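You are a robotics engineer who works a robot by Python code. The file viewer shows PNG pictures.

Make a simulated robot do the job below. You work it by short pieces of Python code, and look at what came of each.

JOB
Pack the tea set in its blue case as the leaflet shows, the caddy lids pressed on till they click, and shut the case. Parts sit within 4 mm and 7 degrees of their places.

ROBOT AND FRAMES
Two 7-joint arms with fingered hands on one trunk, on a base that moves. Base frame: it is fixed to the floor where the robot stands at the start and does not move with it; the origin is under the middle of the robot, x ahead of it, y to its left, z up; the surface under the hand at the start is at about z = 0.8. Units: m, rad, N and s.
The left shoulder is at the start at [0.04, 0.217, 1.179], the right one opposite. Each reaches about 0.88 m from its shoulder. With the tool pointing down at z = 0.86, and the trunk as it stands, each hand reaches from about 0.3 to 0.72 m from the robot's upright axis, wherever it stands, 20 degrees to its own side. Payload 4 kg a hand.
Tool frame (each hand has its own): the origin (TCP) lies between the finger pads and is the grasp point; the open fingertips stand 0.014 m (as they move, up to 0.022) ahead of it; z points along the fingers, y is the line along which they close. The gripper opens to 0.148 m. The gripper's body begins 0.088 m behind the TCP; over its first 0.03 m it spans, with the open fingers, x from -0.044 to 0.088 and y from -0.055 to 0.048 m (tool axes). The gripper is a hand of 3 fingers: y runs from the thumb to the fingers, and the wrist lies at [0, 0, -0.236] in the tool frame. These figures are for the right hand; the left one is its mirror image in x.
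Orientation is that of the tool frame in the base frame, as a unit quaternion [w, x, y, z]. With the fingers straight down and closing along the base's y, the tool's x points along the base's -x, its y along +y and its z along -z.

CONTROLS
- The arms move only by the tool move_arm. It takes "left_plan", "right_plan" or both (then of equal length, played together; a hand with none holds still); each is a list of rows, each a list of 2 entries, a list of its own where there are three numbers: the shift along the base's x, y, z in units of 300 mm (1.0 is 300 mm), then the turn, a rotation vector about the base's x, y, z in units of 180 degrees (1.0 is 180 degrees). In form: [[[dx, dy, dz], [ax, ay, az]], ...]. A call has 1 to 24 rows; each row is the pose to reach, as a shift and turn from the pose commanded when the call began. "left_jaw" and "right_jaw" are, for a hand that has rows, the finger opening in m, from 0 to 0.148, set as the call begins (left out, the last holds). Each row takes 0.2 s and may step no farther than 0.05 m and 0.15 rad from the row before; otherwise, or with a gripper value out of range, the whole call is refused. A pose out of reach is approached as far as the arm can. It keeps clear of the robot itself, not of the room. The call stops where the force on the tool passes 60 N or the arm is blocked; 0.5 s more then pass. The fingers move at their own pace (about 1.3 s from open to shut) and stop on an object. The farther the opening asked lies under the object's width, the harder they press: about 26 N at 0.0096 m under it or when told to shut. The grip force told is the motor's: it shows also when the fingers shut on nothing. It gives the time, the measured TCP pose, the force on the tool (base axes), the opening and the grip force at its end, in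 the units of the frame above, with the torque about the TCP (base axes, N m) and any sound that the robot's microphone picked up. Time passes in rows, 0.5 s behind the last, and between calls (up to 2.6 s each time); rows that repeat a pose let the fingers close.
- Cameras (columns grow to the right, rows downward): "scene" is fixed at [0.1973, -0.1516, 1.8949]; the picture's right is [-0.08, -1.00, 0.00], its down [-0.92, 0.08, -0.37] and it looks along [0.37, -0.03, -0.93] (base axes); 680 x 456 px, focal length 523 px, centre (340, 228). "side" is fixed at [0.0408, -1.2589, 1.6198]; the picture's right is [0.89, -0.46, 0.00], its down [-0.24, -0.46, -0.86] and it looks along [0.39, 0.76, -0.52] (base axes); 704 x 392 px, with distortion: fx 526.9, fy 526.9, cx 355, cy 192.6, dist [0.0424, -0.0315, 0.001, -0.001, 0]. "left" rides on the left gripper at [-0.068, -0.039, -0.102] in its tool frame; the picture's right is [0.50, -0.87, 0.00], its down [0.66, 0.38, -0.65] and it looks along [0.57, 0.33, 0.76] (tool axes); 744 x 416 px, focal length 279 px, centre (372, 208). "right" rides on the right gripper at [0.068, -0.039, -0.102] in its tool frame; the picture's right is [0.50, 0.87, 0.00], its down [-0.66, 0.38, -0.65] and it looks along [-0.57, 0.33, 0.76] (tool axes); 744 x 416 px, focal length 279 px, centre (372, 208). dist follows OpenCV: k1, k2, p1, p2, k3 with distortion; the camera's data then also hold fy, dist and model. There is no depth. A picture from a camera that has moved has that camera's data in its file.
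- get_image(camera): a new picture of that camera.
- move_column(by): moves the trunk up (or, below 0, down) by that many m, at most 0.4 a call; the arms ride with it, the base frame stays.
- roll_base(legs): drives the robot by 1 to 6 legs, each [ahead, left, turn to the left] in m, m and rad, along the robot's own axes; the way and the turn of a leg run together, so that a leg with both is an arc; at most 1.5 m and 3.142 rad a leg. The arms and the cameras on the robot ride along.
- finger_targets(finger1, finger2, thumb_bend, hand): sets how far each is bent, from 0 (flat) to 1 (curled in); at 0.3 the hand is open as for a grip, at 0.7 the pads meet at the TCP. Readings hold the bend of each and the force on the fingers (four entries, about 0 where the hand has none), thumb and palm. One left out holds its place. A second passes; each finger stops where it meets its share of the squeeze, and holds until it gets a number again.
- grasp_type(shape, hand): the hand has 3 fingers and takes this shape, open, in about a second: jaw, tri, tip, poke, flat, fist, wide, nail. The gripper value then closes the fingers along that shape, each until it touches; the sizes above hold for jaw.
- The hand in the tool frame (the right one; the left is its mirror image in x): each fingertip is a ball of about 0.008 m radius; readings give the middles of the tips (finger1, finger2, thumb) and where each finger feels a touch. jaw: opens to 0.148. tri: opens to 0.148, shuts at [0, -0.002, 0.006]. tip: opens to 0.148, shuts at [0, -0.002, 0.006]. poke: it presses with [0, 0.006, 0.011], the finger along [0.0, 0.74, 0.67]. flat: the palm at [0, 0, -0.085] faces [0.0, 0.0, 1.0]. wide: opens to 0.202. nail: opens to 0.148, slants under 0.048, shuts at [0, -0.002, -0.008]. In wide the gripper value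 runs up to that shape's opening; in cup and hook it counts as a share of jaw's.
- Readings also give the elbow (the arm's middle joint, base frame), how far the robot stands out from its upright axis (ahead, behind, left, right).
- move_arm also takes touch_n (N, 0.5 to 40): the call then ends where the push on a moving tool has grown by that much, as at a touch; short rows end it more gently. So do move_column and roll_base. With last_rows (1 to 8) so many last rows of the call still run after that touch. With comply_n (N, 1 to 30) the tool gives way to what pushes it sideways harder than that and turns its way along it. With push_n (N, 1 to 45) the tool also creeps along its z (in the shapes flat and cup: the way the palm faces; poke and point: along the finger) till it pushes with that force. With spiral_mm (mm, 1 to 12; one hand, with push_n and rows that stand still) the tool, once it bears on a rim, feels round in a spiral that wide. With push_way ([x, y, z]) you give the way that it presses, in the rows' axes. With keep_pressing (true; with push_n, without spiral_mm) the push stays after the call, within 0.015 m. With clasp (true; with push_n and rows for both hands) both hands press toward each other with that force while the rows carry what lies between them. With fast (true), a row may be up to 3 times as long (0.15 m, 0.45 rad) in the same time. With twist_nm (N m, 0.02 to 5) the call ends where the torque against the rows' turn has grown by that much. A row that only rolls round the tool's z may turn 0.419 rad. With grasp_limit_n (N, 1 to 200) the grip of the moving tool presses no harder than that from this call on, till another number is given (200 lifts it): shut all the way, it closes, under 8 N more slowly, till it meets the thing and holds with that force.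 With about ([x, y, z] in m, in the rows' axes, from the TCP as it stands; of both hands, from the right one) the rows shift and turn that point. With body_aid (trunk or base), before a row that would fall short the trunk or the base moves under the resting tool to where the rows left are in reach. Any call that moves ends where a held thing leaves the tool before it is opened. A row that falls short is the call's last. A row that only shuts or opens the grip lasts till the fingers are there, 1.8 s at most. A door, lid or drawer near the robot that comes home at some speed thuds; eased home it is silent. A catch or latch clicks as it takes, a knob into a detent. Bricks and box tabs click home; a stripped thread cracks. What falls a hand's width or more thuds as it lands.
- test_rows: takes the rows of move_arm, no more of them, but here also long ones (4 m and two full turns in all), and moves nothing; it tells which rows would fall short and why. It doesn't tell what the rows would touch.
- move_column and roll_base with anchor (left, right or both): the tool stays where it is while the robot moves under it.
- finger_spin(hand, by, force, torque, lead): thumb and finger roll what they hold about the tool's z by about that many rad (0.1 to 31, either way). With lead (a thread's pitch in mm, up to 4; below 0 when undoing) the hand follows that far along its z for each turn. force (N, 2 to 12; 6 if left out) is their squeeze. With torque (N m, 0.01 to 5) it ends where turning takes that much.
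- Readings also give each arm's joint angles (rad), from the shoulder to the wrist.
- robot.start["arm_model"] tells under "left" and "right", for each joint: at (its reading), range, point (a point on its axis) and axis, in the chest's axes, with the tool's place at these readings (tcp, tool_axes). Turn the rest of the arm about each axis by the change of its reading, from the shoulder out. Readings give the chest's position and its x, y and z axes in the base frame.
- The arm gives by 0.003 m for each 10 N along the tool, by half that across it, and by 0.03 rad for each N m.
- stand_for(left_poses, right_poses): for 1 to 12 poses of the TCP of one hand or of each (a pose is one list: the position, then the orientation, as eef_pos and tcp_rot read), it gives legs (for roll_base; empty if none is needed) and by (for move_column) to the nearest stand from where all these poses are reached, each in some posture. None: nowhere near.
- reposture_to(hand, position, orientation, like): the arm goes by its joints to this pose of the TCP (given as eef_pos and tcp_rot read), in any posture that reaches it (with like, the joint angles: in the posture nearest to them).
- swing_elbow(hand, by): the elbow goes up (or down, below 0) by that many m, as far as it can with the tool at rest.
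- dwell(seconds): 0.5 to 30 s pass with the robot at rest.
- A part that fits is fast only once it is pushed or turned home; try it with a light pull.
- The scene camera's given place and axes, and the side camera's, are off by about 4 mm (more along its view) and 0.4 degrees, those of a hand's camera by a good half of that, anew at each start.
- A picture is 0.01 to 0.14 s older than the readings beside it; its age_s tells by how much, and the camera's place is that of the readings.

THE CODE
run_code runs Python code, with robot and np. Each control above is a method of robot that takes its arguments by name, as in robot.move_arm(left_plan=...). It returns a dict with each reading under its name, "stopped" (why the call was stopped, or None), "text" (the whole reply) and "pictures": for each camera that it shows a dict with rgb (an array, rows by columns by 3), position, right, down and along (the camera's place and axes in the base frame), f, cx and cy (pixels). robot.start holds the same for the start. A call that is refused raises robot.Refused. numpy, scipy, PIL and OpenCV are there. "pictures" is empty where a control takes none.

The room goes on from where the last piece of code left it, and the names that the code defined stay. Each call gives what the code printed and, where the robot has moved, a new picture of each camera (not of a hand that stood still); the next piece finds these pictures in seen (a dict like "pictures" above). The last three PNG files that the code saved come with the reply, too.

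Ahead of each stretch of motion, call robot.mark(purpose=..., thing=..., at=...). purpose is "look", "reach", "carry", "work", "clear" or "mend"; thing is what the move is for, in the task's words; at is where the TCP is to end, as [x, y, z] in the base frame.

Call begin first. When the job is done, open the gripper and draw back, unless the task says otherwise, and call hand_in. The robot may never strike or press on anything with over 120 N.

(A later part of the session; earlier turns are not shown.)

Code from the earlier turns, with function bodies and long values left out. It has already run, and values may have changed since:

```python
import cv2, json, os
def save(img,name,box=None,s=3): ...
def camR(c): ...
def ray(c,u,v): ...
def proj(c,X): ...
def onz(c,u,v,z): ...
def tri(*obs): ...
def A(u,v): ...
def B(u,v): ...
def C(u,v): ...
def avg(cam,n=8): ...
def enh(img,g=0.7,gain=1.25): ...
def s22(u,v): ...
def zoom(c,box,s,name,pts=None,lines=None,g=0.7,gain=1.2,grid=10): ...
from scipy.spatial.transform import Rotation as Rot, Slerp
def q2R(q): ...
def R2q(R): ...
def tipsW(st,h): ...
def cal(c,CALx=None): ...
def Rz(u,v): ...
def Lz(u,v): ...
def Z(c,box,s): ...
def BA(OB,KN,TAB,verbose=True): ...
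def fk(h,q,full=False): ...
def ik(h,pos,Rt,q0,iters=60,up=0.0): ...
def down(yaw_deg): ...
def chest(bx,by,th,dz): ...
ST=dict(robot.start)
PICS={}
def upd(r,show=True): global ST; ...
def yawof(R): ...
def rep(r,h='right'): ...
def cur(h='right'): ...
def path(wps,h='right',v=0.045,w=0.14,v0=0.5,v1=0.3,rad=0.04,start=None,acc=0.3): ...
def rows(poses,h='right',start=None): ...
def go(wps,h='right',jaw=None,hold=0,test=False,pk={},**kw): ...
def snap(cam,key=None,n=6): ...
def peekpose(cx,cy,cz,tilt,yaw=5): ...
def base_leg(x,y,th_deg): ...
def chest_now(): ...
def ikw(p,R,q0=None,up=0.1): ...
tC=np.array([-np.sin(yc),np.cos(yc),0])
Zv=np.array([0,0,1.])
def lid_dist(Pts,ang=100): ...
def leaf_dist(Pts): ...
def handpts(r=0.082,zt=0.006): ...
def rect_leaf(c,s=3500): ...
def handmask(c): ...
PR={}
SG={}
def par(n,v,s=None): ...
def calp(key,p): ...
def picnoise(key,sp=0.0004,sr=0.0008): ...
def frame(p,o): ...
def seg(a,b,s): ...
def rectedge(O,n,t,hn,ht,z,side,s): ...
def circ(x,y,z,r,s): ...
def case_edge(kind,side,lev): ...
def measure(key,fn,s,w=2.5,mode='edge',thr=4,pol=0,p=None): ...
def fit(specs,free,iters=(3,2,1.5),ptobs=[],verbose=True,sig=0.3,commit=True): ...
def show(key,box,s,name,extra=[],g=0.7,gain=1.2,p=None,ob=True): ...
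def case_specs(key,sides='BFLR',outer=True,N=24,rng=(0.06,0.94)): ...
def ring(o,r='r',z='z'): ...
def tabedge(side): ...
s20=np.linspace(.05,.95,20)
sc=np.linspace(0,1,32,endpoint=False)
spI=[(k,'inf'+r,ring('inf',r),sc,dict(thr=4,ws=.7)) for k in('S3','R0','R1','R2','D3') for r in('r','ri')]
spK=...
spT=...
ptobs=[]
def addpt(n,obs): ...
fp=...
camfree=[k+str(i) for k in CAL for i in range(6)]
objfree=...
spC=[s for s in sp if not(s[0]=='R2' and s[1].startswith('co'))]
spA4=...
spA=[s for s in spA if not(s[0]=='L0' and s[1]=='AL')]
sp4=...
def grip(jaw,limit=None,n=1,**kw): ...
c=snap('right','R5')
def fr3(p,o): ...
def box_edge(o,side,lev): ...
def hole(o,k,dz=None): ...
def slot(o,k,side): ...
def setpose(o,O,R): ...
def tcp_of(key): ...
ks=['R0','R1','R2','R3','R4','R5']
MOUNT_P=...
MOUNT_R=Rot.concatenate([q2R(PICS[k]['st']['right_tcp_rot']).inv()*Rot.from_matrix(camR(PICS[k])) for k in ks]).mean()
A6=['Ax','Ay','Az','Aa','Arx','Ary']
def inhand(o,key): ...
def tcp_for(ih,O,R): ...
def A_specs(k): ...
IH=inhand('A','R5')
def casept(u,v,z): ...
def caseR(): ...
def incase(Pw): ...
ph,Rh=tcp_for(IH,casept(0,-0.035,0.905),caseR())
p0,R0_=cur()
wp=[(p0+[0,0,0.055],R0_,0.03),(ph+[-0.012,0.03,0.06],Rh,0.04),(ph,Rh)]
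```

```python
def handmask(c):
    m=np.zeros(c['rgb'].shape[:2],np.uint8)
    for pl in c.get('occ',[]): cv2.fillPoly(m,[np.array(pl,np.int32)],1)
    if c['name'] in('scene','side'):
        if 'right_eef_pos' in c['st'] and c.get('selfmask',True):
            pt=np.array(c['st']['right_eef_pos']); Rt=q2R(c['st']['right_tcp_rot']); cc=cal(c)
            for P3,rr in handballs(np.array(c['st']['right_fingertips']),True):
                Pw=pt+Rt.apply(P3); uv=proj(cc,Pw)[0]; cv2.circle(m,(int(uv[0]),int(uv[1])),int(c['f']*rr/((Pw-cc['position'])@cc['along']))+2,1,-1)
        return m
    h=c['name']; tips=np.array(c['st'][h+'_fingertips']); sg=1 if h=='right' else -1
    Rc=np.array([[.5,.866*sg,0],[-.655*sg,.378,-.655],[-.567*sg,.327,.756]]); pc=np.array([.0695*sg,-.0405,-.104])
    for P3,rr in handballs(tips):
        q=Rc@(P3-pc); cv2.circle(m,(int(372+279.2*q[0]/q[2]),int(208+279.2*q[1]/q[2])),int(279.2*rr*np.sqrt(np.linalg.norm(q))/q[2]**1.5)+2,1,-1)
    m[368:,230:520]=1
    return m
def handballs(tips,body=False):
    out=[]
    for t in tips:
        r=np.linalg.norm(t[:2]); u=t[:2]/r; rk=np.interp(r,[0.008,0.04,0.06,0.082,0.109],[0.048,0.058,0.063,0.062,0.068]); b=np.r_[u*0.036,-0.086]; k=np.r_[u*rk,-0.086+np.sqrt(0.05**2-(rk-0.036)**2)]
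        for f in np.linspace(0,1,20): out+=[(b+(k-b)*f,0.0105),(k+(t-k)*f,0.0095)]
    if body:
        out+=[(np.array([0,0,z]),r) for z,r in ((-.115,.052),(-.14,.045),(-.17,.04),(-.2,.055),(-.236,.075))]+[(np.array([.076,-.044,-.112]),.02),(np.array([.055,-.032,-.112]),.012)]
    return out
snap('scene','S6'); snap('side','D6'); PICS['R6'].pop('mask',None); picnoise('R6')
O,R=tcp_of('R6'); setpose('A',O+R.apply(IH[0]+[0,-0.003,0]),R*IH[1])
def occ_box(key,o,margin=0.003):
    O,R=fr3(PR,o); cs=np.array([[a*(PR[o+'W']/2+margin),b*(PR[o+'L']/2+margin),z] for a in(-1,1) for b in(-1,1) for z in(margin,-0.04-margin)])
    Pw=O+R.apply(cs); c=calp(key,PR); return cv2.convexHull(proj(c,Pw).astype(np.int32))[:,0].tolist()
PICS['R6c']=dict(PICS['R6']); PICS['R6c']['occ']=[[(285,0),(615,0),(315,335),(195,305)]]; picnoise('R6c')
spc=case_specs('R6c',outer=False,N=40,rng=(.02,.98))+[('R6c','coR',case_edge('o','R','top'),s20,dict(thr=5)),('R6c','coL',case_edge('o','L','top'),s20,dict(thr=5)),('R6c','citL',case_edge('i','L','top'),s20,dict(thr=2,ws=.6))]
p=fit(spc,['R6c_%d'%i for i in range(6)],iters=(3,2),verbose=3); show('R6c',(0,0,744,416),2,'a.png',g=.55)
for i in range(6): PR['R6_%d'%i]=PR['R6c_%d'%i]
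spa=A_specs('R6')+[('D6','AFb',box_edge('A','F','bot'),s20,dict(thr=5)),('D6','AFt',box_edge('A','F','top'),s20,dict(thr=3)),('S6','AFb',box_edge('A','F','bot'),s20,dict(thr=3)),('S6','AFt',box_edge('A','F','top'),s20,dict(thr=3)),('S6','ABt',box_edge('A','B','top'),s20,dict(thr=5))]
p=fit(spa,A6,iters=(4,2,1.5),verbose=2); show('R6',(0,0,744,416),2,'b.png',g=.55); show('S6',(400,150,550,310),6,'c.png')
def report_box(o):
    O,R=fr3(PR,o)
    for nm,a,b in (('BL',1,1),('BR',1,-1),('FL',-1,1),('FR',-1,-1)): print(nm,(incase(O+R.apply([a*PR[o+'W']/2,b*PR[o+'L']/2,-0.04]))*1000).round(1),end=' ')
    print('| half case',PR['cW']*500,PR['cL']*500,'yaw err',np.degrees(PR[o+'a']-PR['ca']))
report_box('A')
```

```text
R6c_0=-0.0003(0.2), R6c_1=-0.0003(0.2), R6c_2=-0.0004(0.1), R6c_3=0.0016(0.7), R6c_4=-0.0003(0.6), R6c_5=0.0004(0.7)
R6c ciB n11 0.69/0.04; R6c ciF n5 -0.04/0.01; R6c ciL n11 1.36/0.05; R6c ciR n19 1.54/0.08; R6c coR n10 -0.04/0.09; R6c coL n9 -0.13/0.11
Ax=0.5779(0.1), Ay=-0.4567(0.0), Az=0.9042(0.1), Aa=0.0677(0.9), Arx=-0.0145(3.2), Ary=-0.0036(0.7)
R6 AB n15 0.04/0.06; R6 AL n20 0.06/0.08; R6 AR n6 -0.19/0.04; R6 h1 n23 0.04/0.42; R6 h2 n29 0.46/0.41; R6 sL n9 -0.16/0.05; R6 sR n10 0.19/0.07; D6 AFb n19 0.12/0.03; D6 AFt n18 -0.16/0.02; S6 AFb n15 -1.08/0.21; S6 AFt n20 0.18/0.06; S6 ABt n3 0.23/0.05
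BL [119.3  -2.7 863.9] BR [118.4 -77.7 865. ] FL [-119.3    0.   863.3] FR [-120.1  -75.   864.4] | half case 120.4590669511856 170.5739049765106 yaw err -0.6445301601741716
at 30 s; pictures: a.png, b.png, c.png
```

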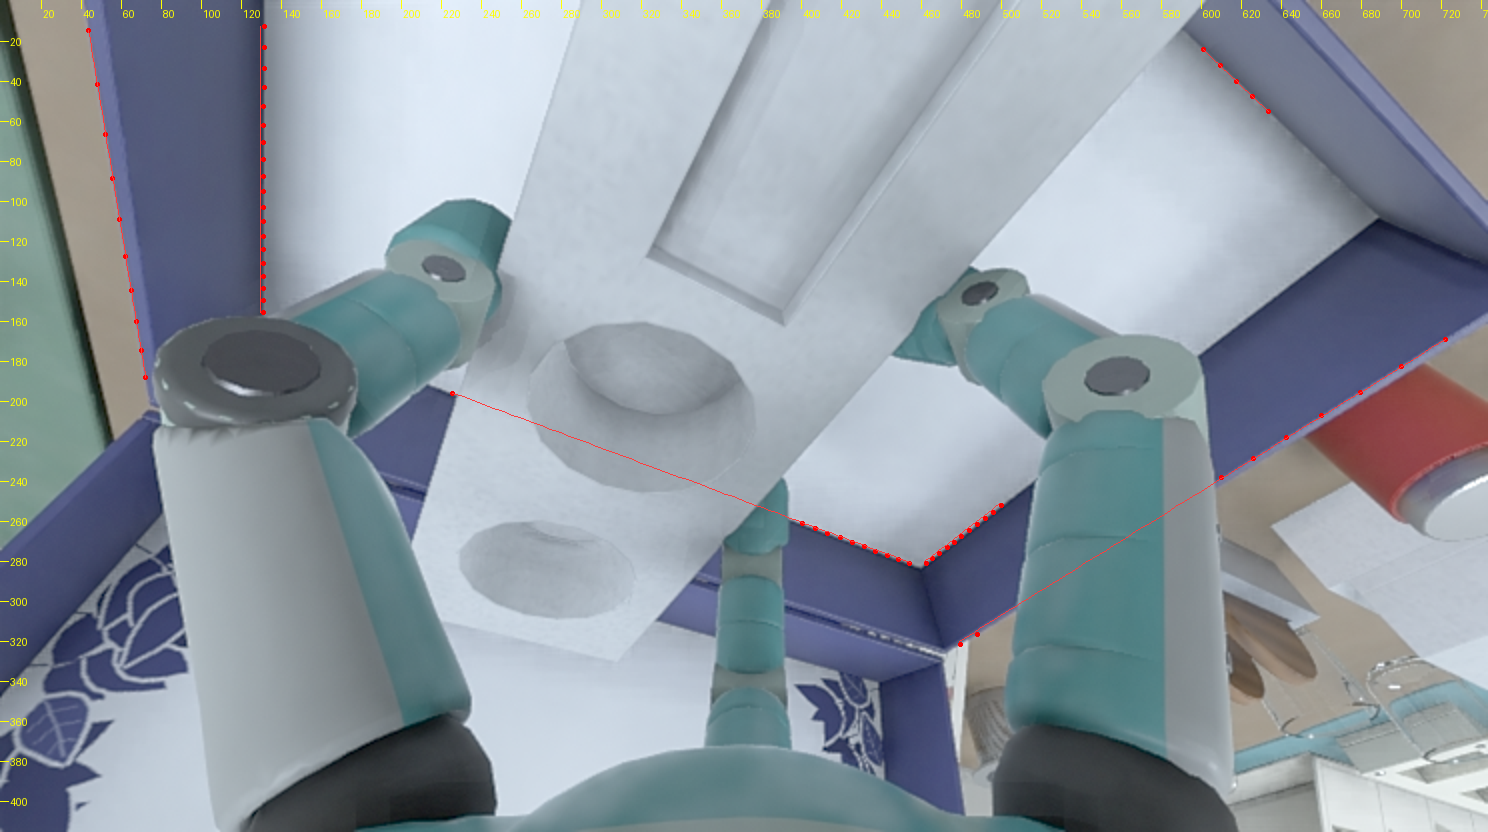

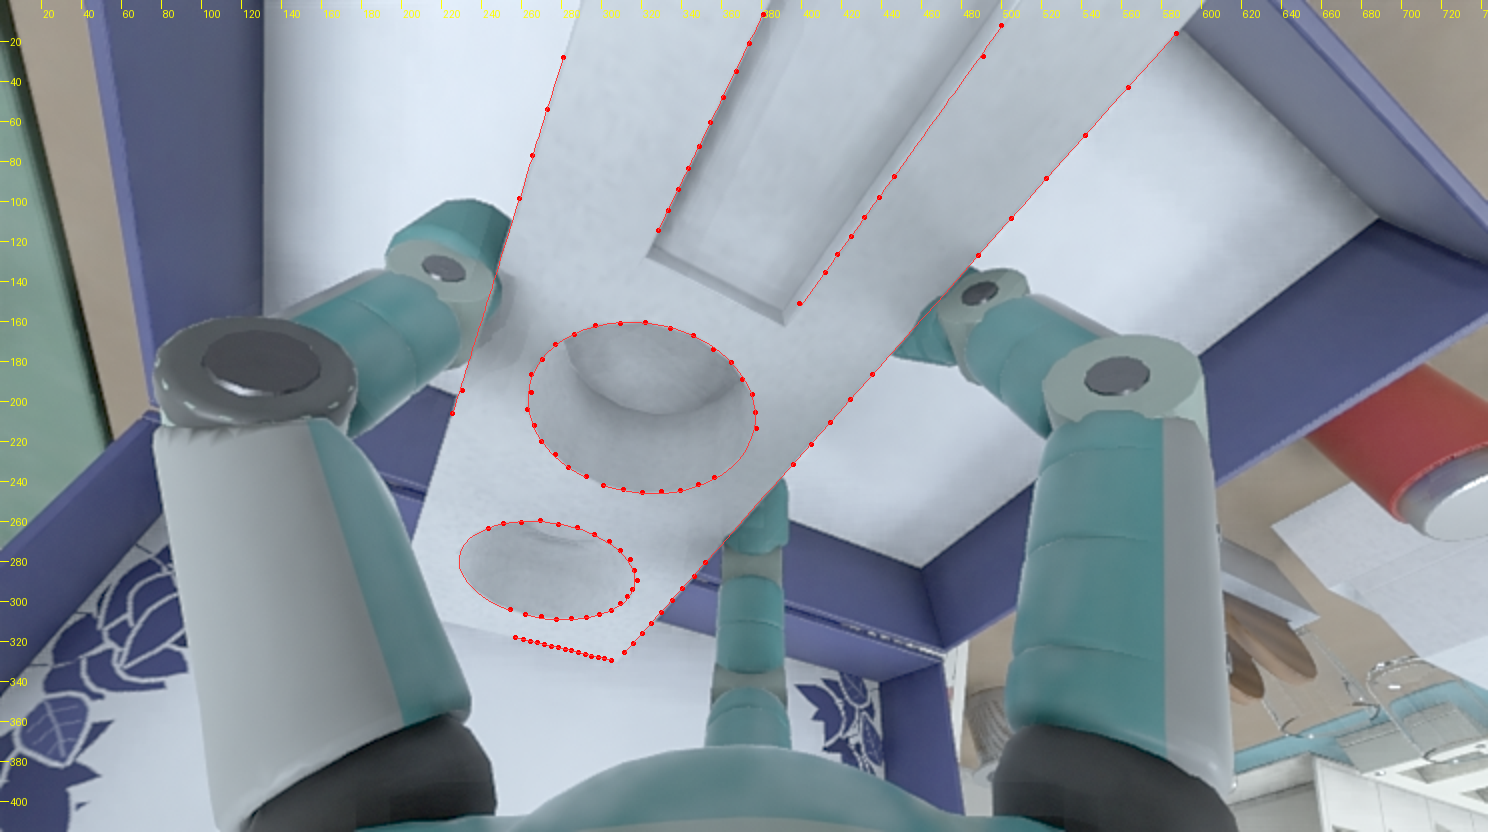

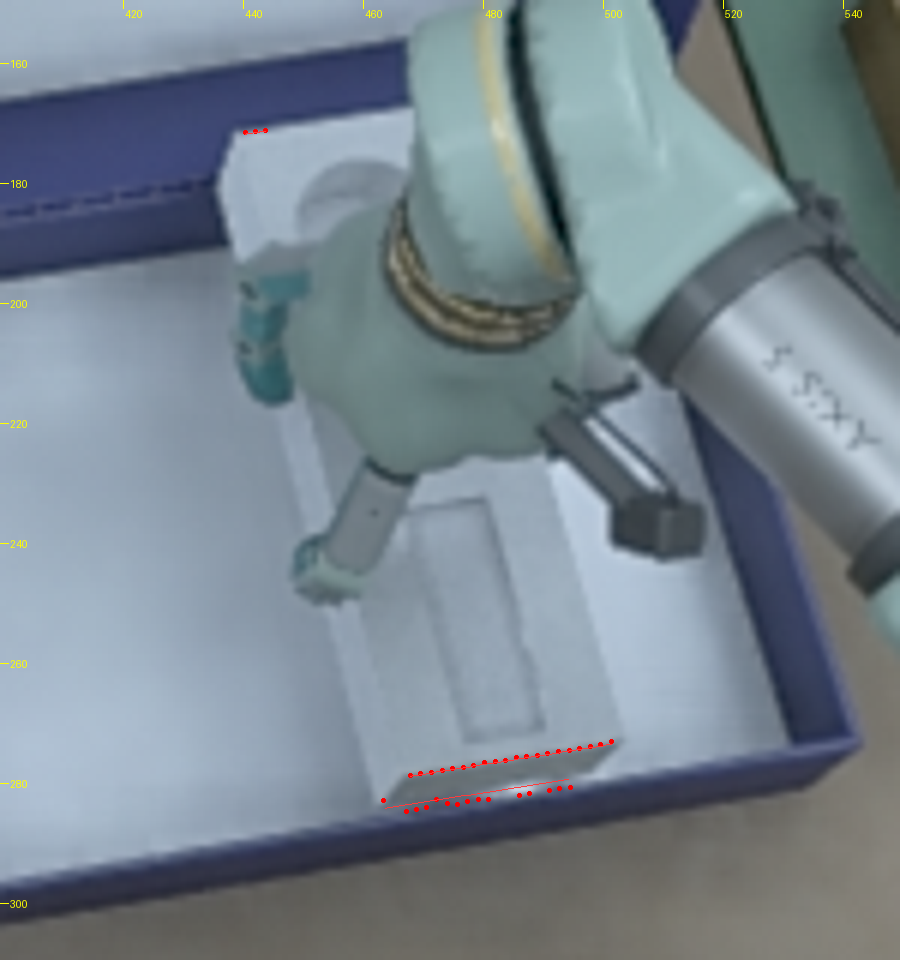

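```python
# freeze a copy of insert A at its stack pose under the name a0, so the old pictures stay usable
Acur={k:PR[k] for k in A6}
def swapA(specs): return [(k,l,(lambda fn:lambda p,s:fn({**p,**{'A'+x:p['a0'+x] for x in('x','y','z','a')},'Arx':0,'Ary':0},s))(fn),s,kw) for k,l,fn,s,kw in specs]
par('a0x',0.4679);par('a0y',0.0150);par('a0z',0.9208);par('a0a',1.6538)
ALL2=spC+spI+spK+spT+swapA(spA+[s for s in spA4 if s[1]!='sB'])+sp4[len(spA4):]+spc
nz=[k+'_'+str(i) for k in ('R0','R1','R2','R4','R6c','L0','L1') for i in range(6)]
objfree=[('a0'+x[1:] if x in('Ax','Ay','Az','Aa') else x) for x in objfree]
SG['cw']=(0.003,0.001)
p=fit(ALL2,camfree+nz+objfree+fp+['cw','s1L'],iters=(2,),ptobs=ptobs,verbose=1)
print({k:np.round([p[k+'_'+str(i)]*1000 for i in range(6)],2) for k in ('R0','R1','R2','R4','R6c')})
for i in range(6): PR['R6_%d'%i]=PR['R6c_%d'%i]
spa=[s for s in spa if not(s[0]=='S6' and s[1]=='AFb')]
p=fit(spa,A6,iters=(2,1.5),verbose=2); report_box('A')
p=fit(A_specs('R6'),A6,iters=(2,1.5),verbose=1,commit=False)
```

```text
scene0=0.0026(1.6), scene1=0.0012(1.5), scene2=0.0006(1.2), scene3=-0.0069(1.4), scene4=0.0040(1.4), scene5=0.0060(1.1), side0=0.0031(1.8), side1=0.0021(1.9), side2=-0.0021(1.8), side3=-0.0031(1.3), side4=0.0017(1.3), side5=0.0008(1.2), right0=0.0001(0.4), right1=-0.0003(0.5), right2=-0.0022(0.6), right3=0.0030(0.7), right4=0.0014(0.8), right5=0.0000(1.0), left0=-0.0016(0.8), left1=0.0006(0.9), left2=-0.0041(0.9), left3=-0.0019(1.7), left4=-0.0011(1.9), left5=0.0016(1.2), zt=0.7998(0.5), cx=0.5756(0.4), cy=-0.4182(0.4), ca=0.0802(1.3), cW=0.2400(0.3), cL=0.3404(0.4), cz=0.8537(0.6), cf=0.8052(0.6), a0x=0.4679(0.4), a0y=0.0150(0.4), a0a=1.6542(1.4), AW=0.2383(0.5), AL=0.0750(0.2), a0z=0.9205(0.6), Tx=0.2342(0.6), Ta=0.0874(1.2), infx=0.7842(0.6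), infy=-0.0444(0.6), infz=0.8536(0.7), infr=0.0361(0.2), infri=0.0253(0.1), h1u=0.0780(0.3), h1v=-0.0001(0.1), h1r=0.0251(0.1), h2u=0.0080(0.2), h2v=0.0000(0.1), h2r=0.0252(0.1), k1x=0.3226(0.5), k1y=0.0846(0.5), k1z=0.8564(0.6), k1r=0.0246(0.1), k2x=0.5763(0.6), k2y=0.1615(0.7), k2z=0.8561(0.7), k2r=0.0246(0.1), k3x=0.6095(0.5), k3y=0.0291(0.6), k3z=0.8557(0.8), k3r=0.0245(0.1), k4x=0.3507(0.4), k4y=-0.3903(0.4), k4z=0.8554(0.7), k4r=0.0245(0.1), cw=0.0039(0.2), s1L=0.0301(0.1)
{'R0': array([ 0.24, -0.34,  0.15,  0.4 ,  0.27, -0.55]), 'R1': array([-0.05,  0.29,  0.4 , -0.51, -0.53,  0.7 ]), 'R2': array([-0.1 ,  0.19, -0.02, -0.63,  0.1 , -0.55]), 'R4': array([ 0.09,  0.29, -0.69, -0.62,  0.3 ,  0.08]), 'R6c': array([-0.19, -0.45,  0.13,  1.49, -0.08,  0.32])}
Ax=0.5782(0.1), Ay=-0.4565(0.0), Az=0.9031(0.1), Aa=0.0685(0.9), Arx=-0.0139(3.3), Ary=-0.0030(0.8)
R6 AB n15 0.03/0.06; R6 AL n21 0.06/0.06; R6 AR n6 -0.24/0.04; R6 h1 n23 0.06/0.39; R6 h2 n30 0.32/0.54; R6 sL n9 -0.14/0.03; R6 sR n10 0.19/0.06; D6 AFb n19 0.12/0.03; D6 AFt n19 -0.17/0.03; S6 AFt n20 0.12/0.06; S6 ABt n3 0.31/0.05
BL [119.2  -2.9 862.8] BR [118.4 -77.9 863.9] FL [-119.    -0.2  862.4] FR [-119.9  -75.1  863.4] | half case 119.98584821301374 170.18914030613374 yaw err -0.6672592427341824
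Ax=0.5778(0.2), Ay=-0.4566(0.0), Az=0.9033(0.1), Aa=0.0683(0.8), Arx=-0.0162(3.3), Ary=-0.0040(0.9)
at 30 s; pictures: none, as the robot has not moved
```

```python
PR['Ax']-=0.0002
def cur(h='right'):
    return np.array(ST[h+'_eef_pos'],float),q2R(ST[h+'_tcp_rot'])
IH=inhand('A','R6'); st0=tcp_of('R6'); print(st0[0]-cur()[0])
p1,R1=tcp_for(IH,casept(0,-0.038,0.900),caseR()); p2,_=tcp_for(IH,casept(0,-0.038,0.8425),caseR())
def line(p0,p1,R,n): return [(p0+(p1-p0)*(i+1)/n,R) for i in range(n)]
def run(ps,start=None,jaw=None,h='right',**kw):
    a={h+'_plan':rows(ps,h,start)}
    if jaw is not None: a[h+'_jaw']=jaw
    return upd(robot.move_arm(**a,**kw))
r=run([(p1,R1)]+line(p1,p2,R1,12),start=st0,touch_n=4)
snap('right','R7'); print(tcp_of('R7')[0]-p2)
```

```text
[ 0.0012  0.0014 -0.0004]
t 32.3 stopped: stopped in row 8 (right hand): the force on the tool changed by as much as was asked; the commanded pose now lies on the row's line, as far along as the tool got | pos [ 0.5714 -0.4377  0.8714] yaw 4.7 z [ 0.002  0.008 -1.   ] F [0.1, -0.6, 0.8] M [-0.01, -0.12, -0.01] gap 0.0809 grip 15.5 ff [11.6, 10.6, 0.0, 0.0, 22.1, 0.0]
   q [ 1.32  1.3  -1.48  1.52 -2.14  1.7   1.49] tips [[0.0316, 0.0234, 0.0049], [-0.0345, 0.0231, 0.0052], [0.0, -0.0613, 0.005]]
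   >> right_touch: [[0.0319, 0.0194, 0.0072], [-0.0358, 0.0191, 0.0089], [0.0002, -0.0555, 0.0042]] | right joints allow a turn about the tool's z of: [1.571, -4.538] | stopped in row 8 (right hand): the force on the tool changed by as much as was asked; the commanded pose now lies on the row's line, as far along as the tool got
[0.0003 0.0003 0.0369]
at 32 s; pictures: scene, right, side
```

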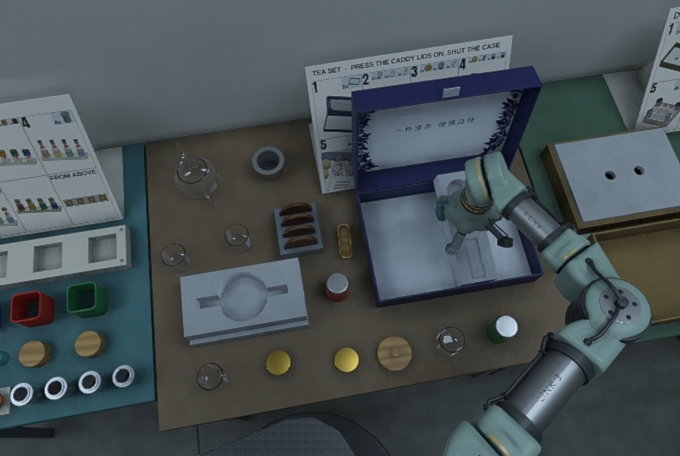

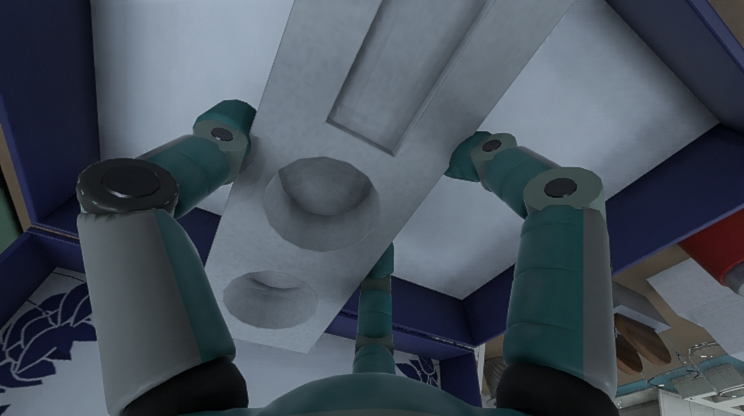

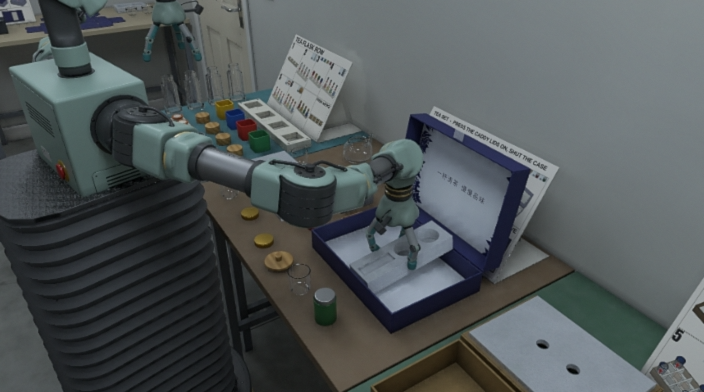

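```python
snap('scene','S7'); snap('side','D7'); picnoise('R7')
O,R=tcp_of('R7'); setpose('A',O+R.apply(IH[0]),Rot.from_rotvec(-0.11*tC)*R*IH[1]); SG['Arx']=SG['Ary']=None
PICS['R7c']=dict(PICS['R7']); PICS['R7c'].pop('mask',None); PICS['R7c']['occ']=[[(285,0),(590,0),(315,360),(190,325)]]; picnoise('R7c')
spc7=case_specs('R7c',outer=False,N=40,rng=(.02,.98))+[('R7c','coR',case_edge('o','R','top'),s20,dict(thr=5)),('R7c','coL',case_edge('o','L','top'),s20,dict(thr=5)),('R7c','coF',case_edge('o','F','top'),np.linspace(.02,.98,60),dict(thr=5))]
p=fit(spc7,['R7c_%d'%i for i in range(6)],iters=(3,2),verbose=3); show('R7c',(0,0,744,416),2,'a.png',g=.55)
for i in range(6): PR['R7_%d'%i]=PR['R7c_%d'%i]
spa=A_specs('R7')
p=fit(spa,A6,iters=(9,5,3,1.5),verbose=2); show('R7',(0,0,744,416),2,'b.png',g=.55); report_box('A')
ed=[box_edge('A',sd,l)(PR,np.array([0,1.])) for sd in 'BFLR' for l in('top','bot')]+[case_edge(k,sd,'top')(PR,np.array([0,1.])) for sd in 'BF' for k in 'io']
show('D7',(330,200,480,320),9,'c.png',extra=ed,ob=False)
```

```text
R7c_0=-0.0003(0.2), R7c_1=-0.0005(0.2), R7c_2=0.0015(0.1), R7c_3=0.0003(0.6), R7c_4=-0.0008(0.6), R7c_5=-0.0004(0.7)
R7c ciB n10 0.09/0.03; R7c ciF n8 -0.06/0.03; R7c ciL n21 -0.06/0.09; R7c ciR n17 -0.01/0.06; R7c coL n8 0.12/0.09
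Ax=0.5778(0.2), Ay=-0.4553(0.0), Az=0.8797(0.1), Aa=0.0867(0.9), Arx=0.0118(3.8), Ary=-0.1385(1.1)
R7 AB n11 -0.00/0.07; R7 AL n21 0.12/0.07; R7 AR n5 -0.12/0.01; R7 h1 n19 0.05/0.45; R7 h2 n29 0.23/0.39; R7 sL n8 -0.18/0.04; R7 sR n9 0.21/0.08
BL [122.5   1.  856.6] BR [123.  -73.9 856.6] FL [-113.4   -0.5  823.6] FR [-112.9  -75.5  823.6] | half case 119.98584821301374 170.18914030613374 yaw err 0.37493584360388743
at 32 s; pictures: a.png, b.png, c.png
```

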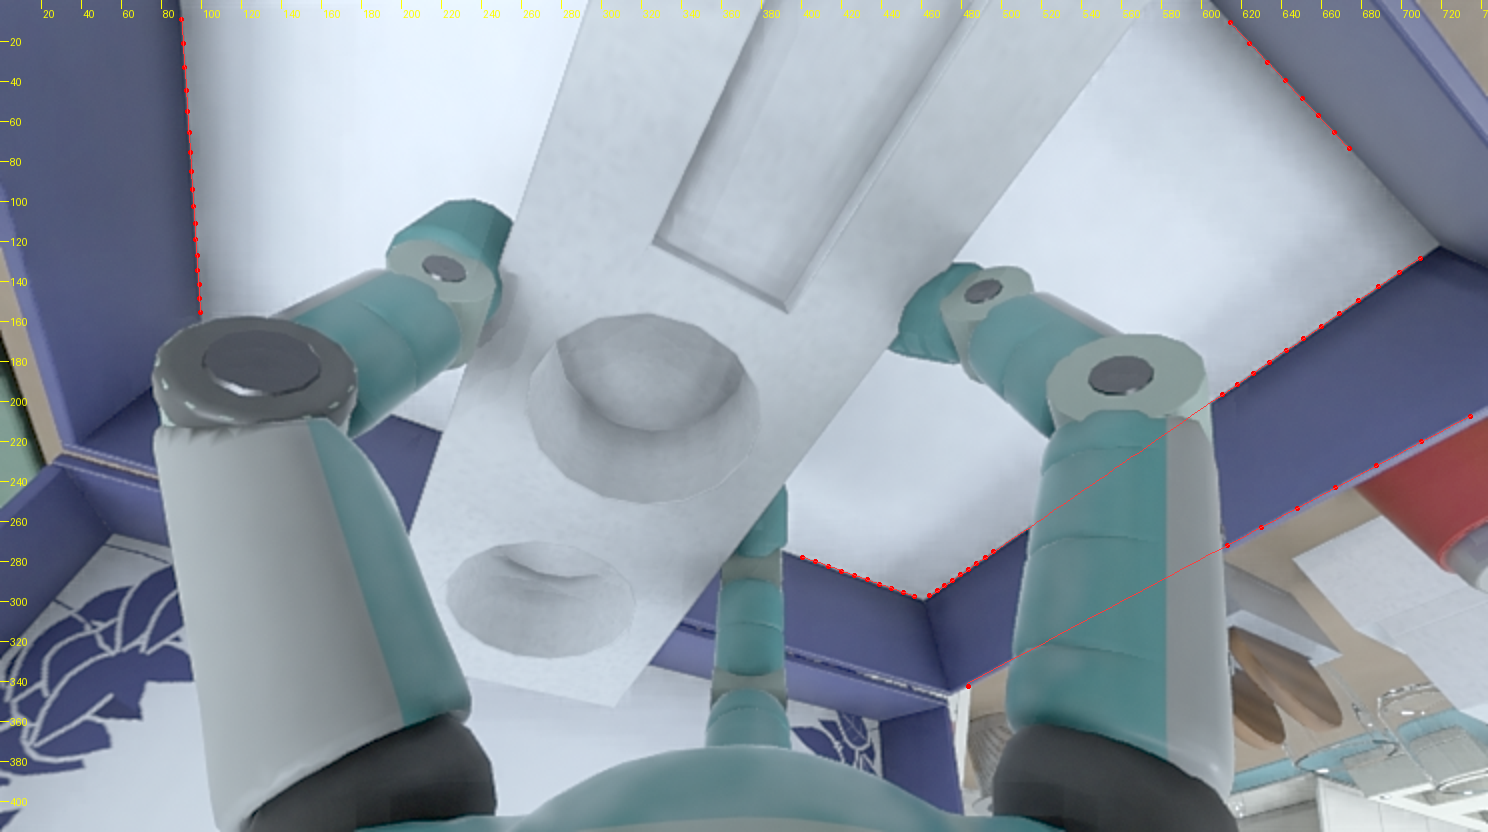

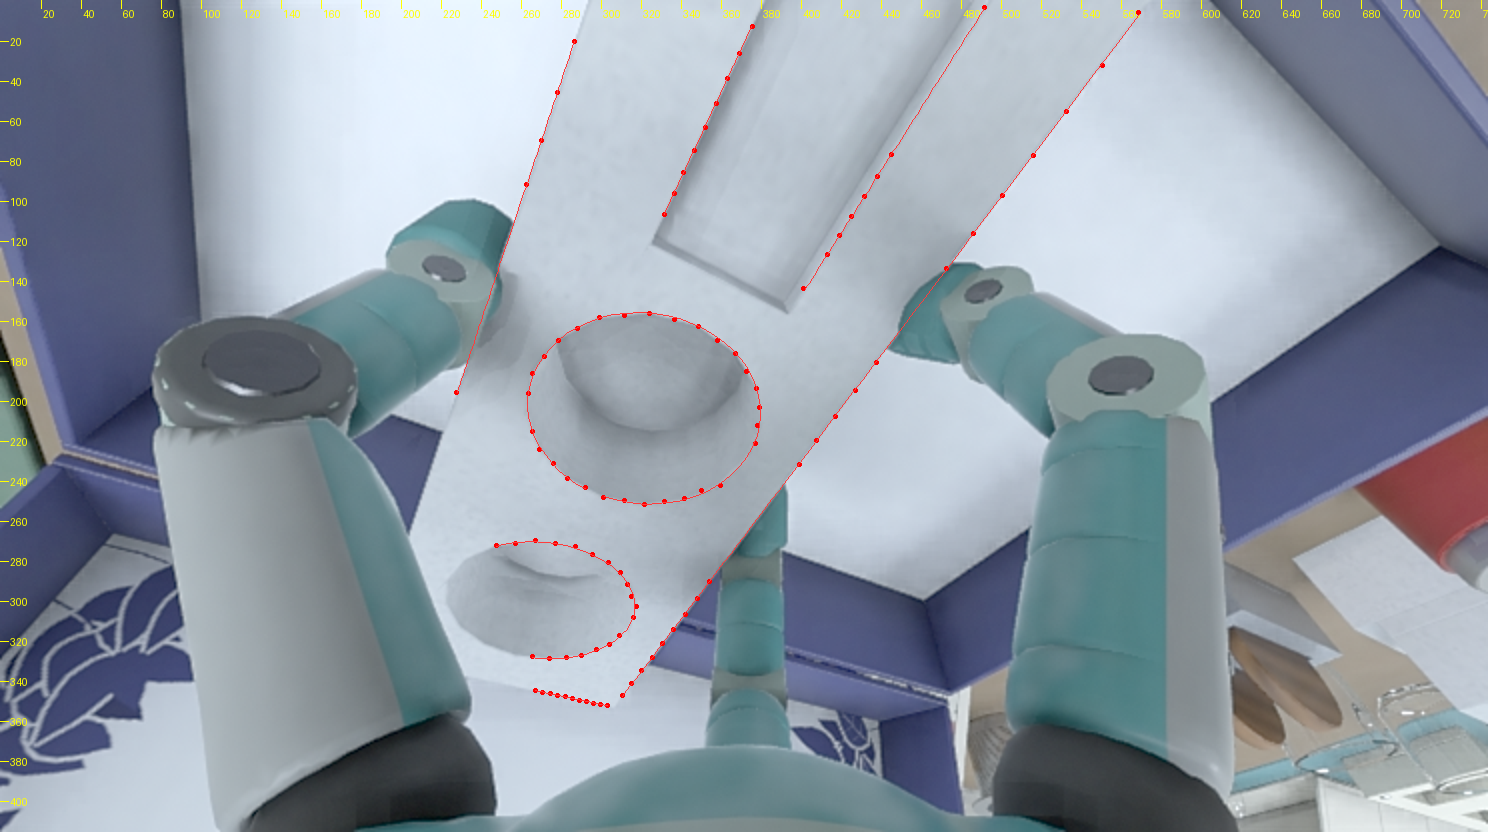

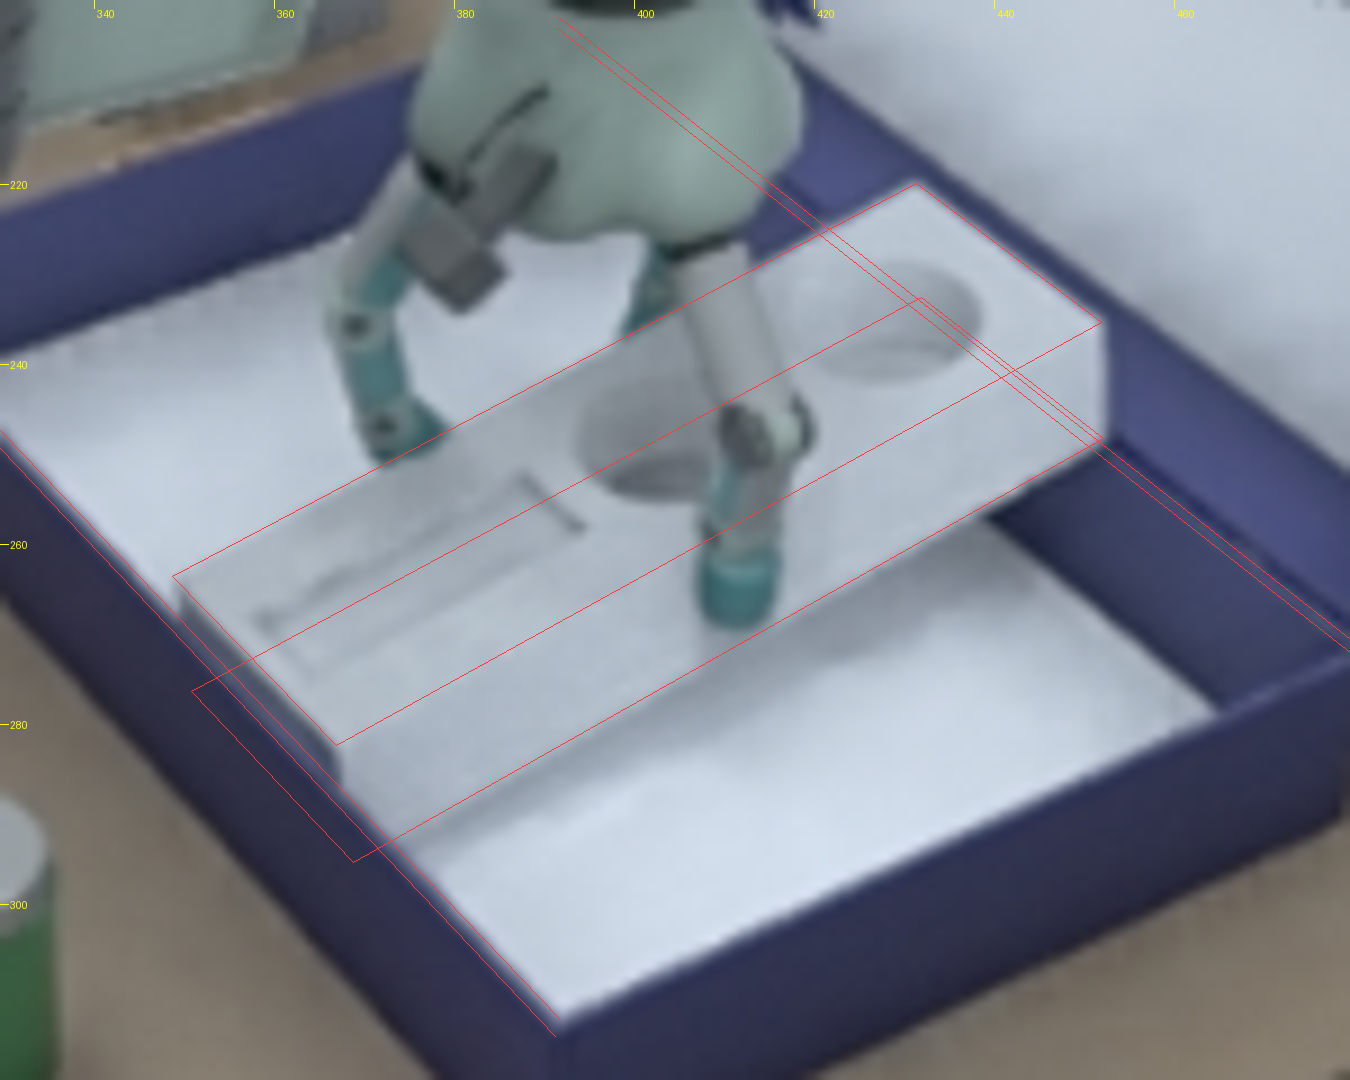

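```python
IH=inhand('A','R7'); st0=tcp_of('R7')
def ins_pose(o,uf,v,zf,tilt,roll=0,back=False):
    """front-bottom edge (or back-bottom) of the insert at u=uf, height zf; other end raised by tilt (deg)"""
    R=caseR()*Rot.from_euler('y',tilt if back else -tilt,degrees=True)*Rot.from_euler('x',roll,degrees=True)
    e=np.array([(1 if back else -1)*PR[o+'W']/2,0,-0.04]); return casept(uf,v,zf)-R.apply(e),R
def interp(ps,n):
    out=[]
    for (a,Ra),(b,Rb),k in zip(ps[:-1],ps[1:],n):
        for i in range(k):
            f=(i+1)/k; out.append((a+(b-a)*f,Rot.from_rotvec((Rb*Ra.inv()).as_rotvec()*f)*Ra))
    return out
K=[st0]+[tcp_for(IH,*ins_pose('A',*a)) for a in [(-0.1180,-0.038,0.8455,3.2),(-0.1203,-0.038,0.8455,3.0),(-0.1205,-0.038,0.8415,0.5),(-0.1195,-0.038,0.832,0.3)]]
robot.mark(purpose='mend',thing='caddy insert, caught on the rim',at=K[-1][0].round(4).tolist())
r=run(interp(K,[4,2,4,2]),start=st0,touch_n=6)
def look_ins(o,key,specs,IH,iters=(6,3,1.5),occ=None):
    snap('right',key); picnoise(key); O,R=tcp_of(key); setpose(o,O+R.apply(IH[0]),R*IH[1])
    kc=key+'c'; PICS[kc]=dict(PICS[key]); picnoise(kc)
    Oo,Ro=fr3(PR,o); cc=calp(key,PR); g=np.array([[a*(PR[o+'W']/2+.004),b*(PR[o+'L']/2+.004),z] for a in np.linspace(-1,1,25) for b in np.linspace(-1,1,9) for z in(0.003,-0.043)]); Pw=Oo+Ro.apply(g); Pw=Pw[(Pw-cc['position'])@cc['along']>0.02]
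    PICS[kc]['occ']=[cv2.convexHull(np.clip(proj(cc,Pw),-3000,3000).astype(np.int32))[:,0].tolist()]+(occ or [])
    sp=case_specs(kc,outer=False,N=40,rng=(.02,.98))+[(kc,'co'+sd,case_edge('o',sd,'top'),np.linspace(.02,.98,40),dict(thr=5)) for sd in 'LRF']
    fit(sp,[kc+'_%d'%i for i in range(6)],iters=(4,2),verbose=3); show(kc,(0,0,744,416),2,'a.png',g=.55)
    for i in range(6): PR[key+'_%d'%i]=PR[kc+'_%d'%i]
    fit(specs(key),[o+x for x in('x','y','z','a','rx','ry')],iters=iters,verbose=2); show(key,(0,0,744,416),2,'b.png',g=.55); report_box(o)
    return inhand(o,key),tcp_of(key)
IH,st0=look_ins('A','R8',A_specs,IH)
```

```text
t 35.2 stopped: None | pos [ 0.5696 -0.4375  0.8652] yaw 4.3 z [-0.136  0.003 -0.991] F [0.2, -0.7, -0.2] M [-0.02, -0.01, 0.02] gap 0.0814 grip 15.2 ff [12.3, 10.7, 0.1, 0.1, 22.9, 0.1]
   q [ 1.35  1.22 -1.52  1.36 -2.14  1.85  1.34] tips [[0.0316, 0.0234, 0.0049], [-0.0345, 0.0231, 0.0052], [0.0, -0.0613, 0.005]]
   >> right_touch: [[0.0321, 0.0196, 0.0084], [-0.036, 0.0186, 0.0089], [-0.0002, -0.0559, 0.0042]] | right joints allow a turn about the tool's z of: [1.745, -4.363]
R8c_0=-0.0004(0.2), R8c_1=-0.0006(0.2), R8c_2=0.0004(0.1), R8c_3=0.0014(0.6), R8c_4=-0.0006(0.6), R8c_5=-0.0004(0.6)
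R8c ciB n10 0.19/0.03; R8c ciF n11 0.07/0.05; R8c ciL n18 0.05/0.05; R8c ciR n19 0.03/0.12; R8c coL n14 -0.10/0.12; R8c coF n8 -1.54/0.08
Ax=0.5778(0.2), Ay=-0.4565(0.0), Az=0.8732(0.1), Aa=0.0799(0.8), Arx=0.0056(3.8), Ary=0.0141(1.1)
R8 AB n11 0.02/0.03; R8 AL n21 0.05/0.07; R8 AR n5 -0.11/0.13; R8 h1 n20 0.23/0.53; R8 h2 n29 0.18/0.48; R8 sL n6 -0.15/0.03; R8 sR n9 0.12/0.06
BL [117.7  -0.7 831.8] BR [117.7 -75.7 831.3] FL [-120.5   -0.6  835. ] FR [-120.5  -75.6  834.5] | half case 119.98584821301374 170.18914030613374 yaw err -0.01716142482362265
at 35 s; pictures: scene, right, side, a.png, b.png
```

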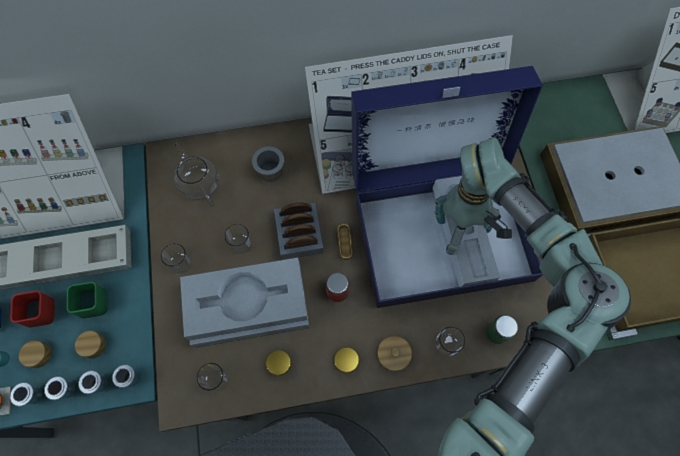

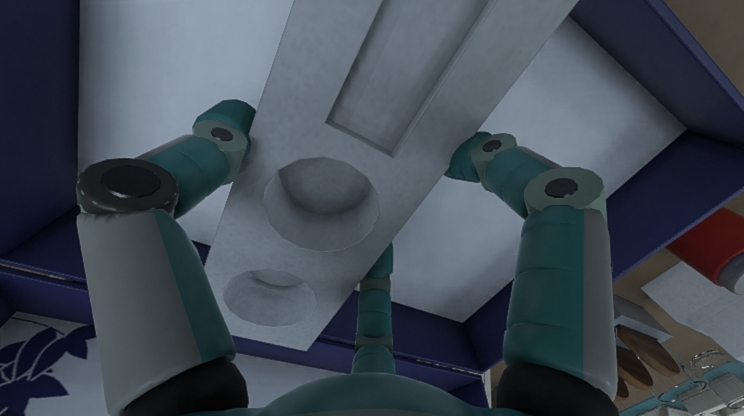

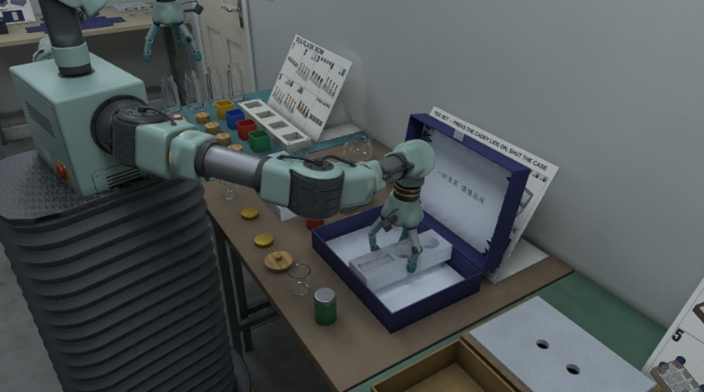

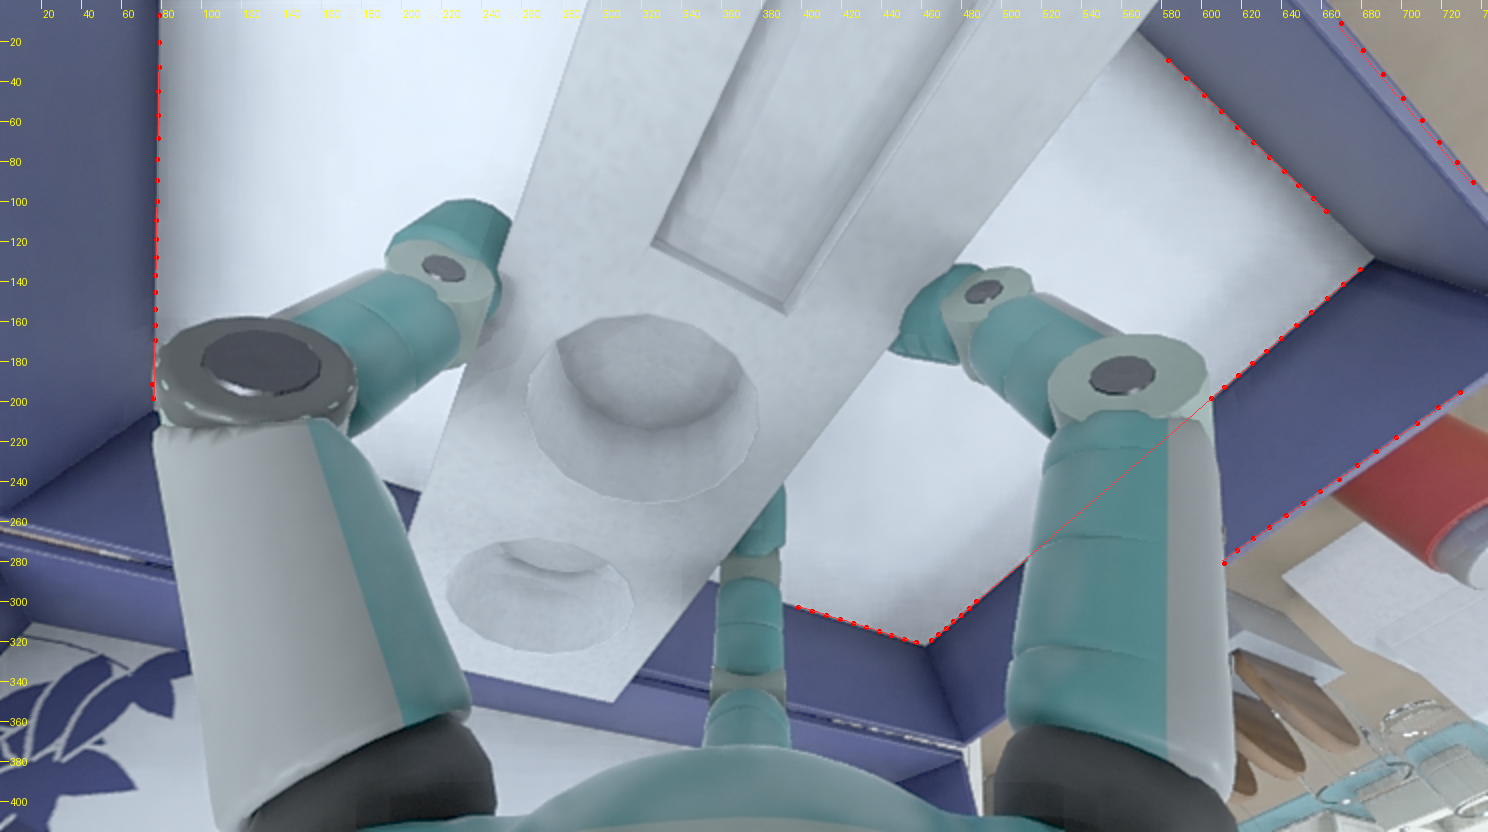

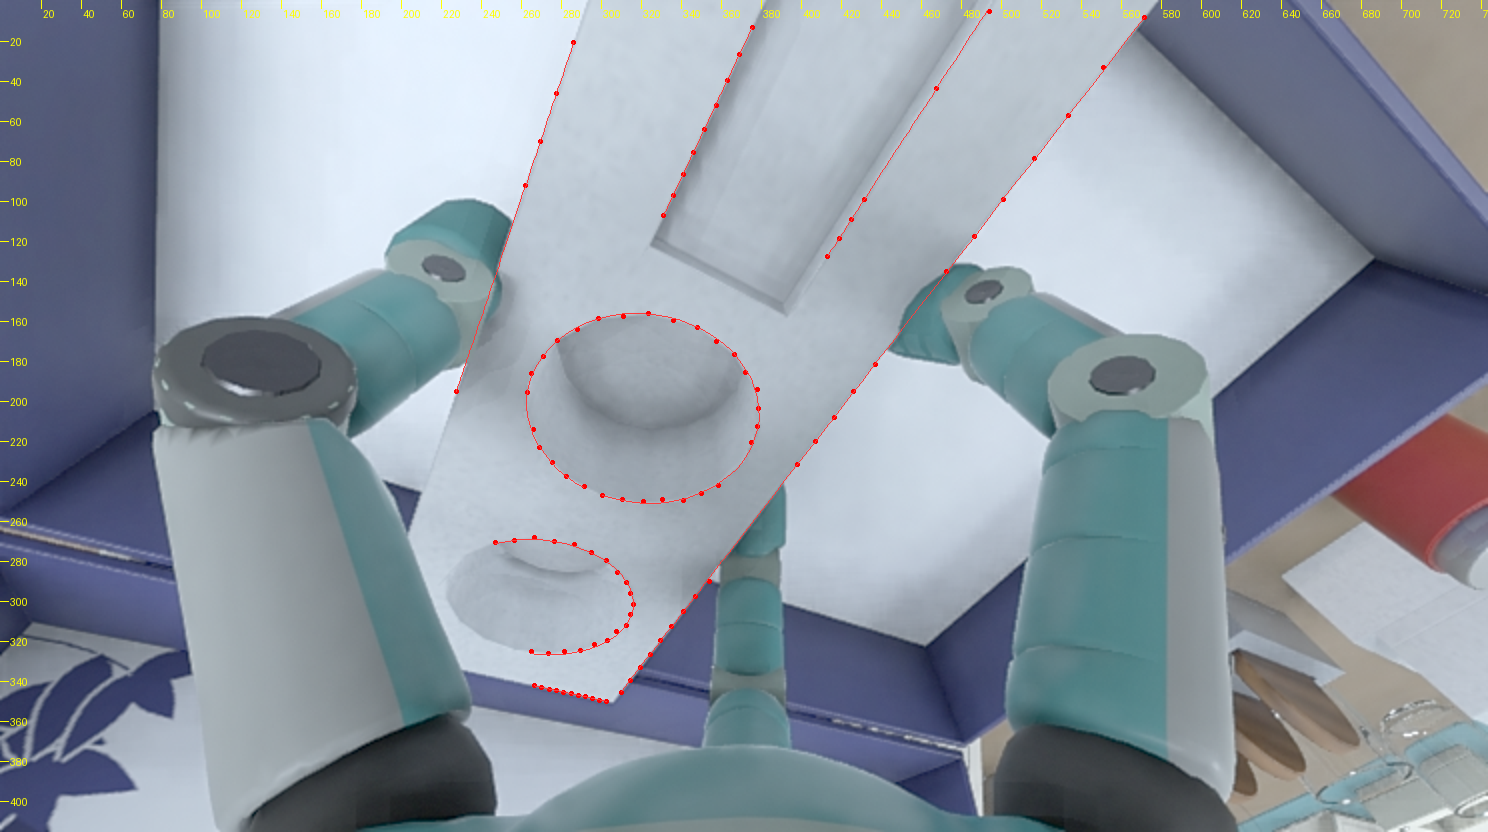

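```python
robot.mark(purpose='carry',thing='caddy insert',at=(st0[0]-[0,0,0.029]).round(4).tolist())
K=[st0]+[tcp_for(IH,*ins_pose('A',*a)) for a in [(-0.1195,-0.038,0.824,0.0),(-0.1195,-0.038,0.8025,0.0)]]
r=run(interp(K,[2,5]),start=st0,touch_n=4)
snap('right','R9'); snap('scene','S9')
def tool_ray(u,v):
    Rc=np.array([[.5,.866,0],[-.655,.378,-.655],[-.565,.3265,.7575]]); return np.array([.0693,-.0405,-.104]),Rc.T@[(u-372)/279.2,(v-208)/279.2,1]
def thumbpt(u,v,off=0.008):
    o,d=tool_ray(u,v); P_=o+d*(off-o[0])/d[0]; return np.array([-P_[1],P_[2]])*1000
def f1pt(u,v,off=0.008): return thumbpt(744-u,v,off)
for nm,a,b in (('wide 109,-13.7',(70,187),(17,90)),('open 82,6',(152,182),(168,108)),('75,6',(142,180),(187,114)),('61,5',(131,180),(221,134)),('58,6',(136,180),(227,136))): print(nm,thumbpt(*a,0.009),thumbpt(*b,0.0075))
print('f1 52',f1pt(586,182,.009),f1pt(521,129,.0075),'f1 39',f1pt(561,187,.009),f1pt(491,146,.0075))
zoom(PICS['S9'],(165,245,325,355),9,'a.png',g=0.8,gain=1.4)
```

```text
t 37.4 stopped: stopped in row 7 (right hand): the force on the tool changed by as much as was asked; the commanded pose now lies on the row's line, as far along as the tool got | pos [ 0.5715 -0.4367  0.838 ] yaw 4.2 z [-0.124 -0.005 -0.992] F [-0.9, 0.7, 0.1] M [0.01, -0.05, 0.04] gap 0.0814 grip 14.8 ff [11.7, 10.9, 0.1, 0.1, 22.4, 0.1]
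   q [ 1.28  1.2  -1.5   1.35 -2.12  1.76  1.39] tips [[0.0322, 0.0217, 0.005], [-0.0345, 0.0231, 0.0052], [0.0, -0.0613, 0.005]]
   >> right_touch: [[0.0335, 0.019, 0.0098], [-0.0363, 0.0191, 0.0089], [0.0005, -0.0558, 0.0034]] | right joints allow a turn about the tool's z of: [1.745, -4.363] | stopped in row 7 (right hand): the force on the tool changed by as much as was asked; the commanded pose now lies on the row's line, as far along as the tool got
wide 109,-13.7 [ 76.9489 -57.9565] [102.9989 -34.8149]
open 82,6 [ 66.761  -49.0379] [ 79.7295 -15.8744]
75,6 [ 68.6119 -49.5246] [ 74.7554 -14.56  ]
61,5 [ 70.2271 -50.6773] [ 63.1022 -17.0536]
58,6 [ 69.5015 -50.1594] [ 61.3018 -16.6933]
f1 52 [ 65.8142 -48.3722] [ 63.6916 -13.8731] f1 39 [ 60.8416 -47.0486] [ 52.8613 -15.7969]
at 37 s; pictures: scene, right, side, a.png
```

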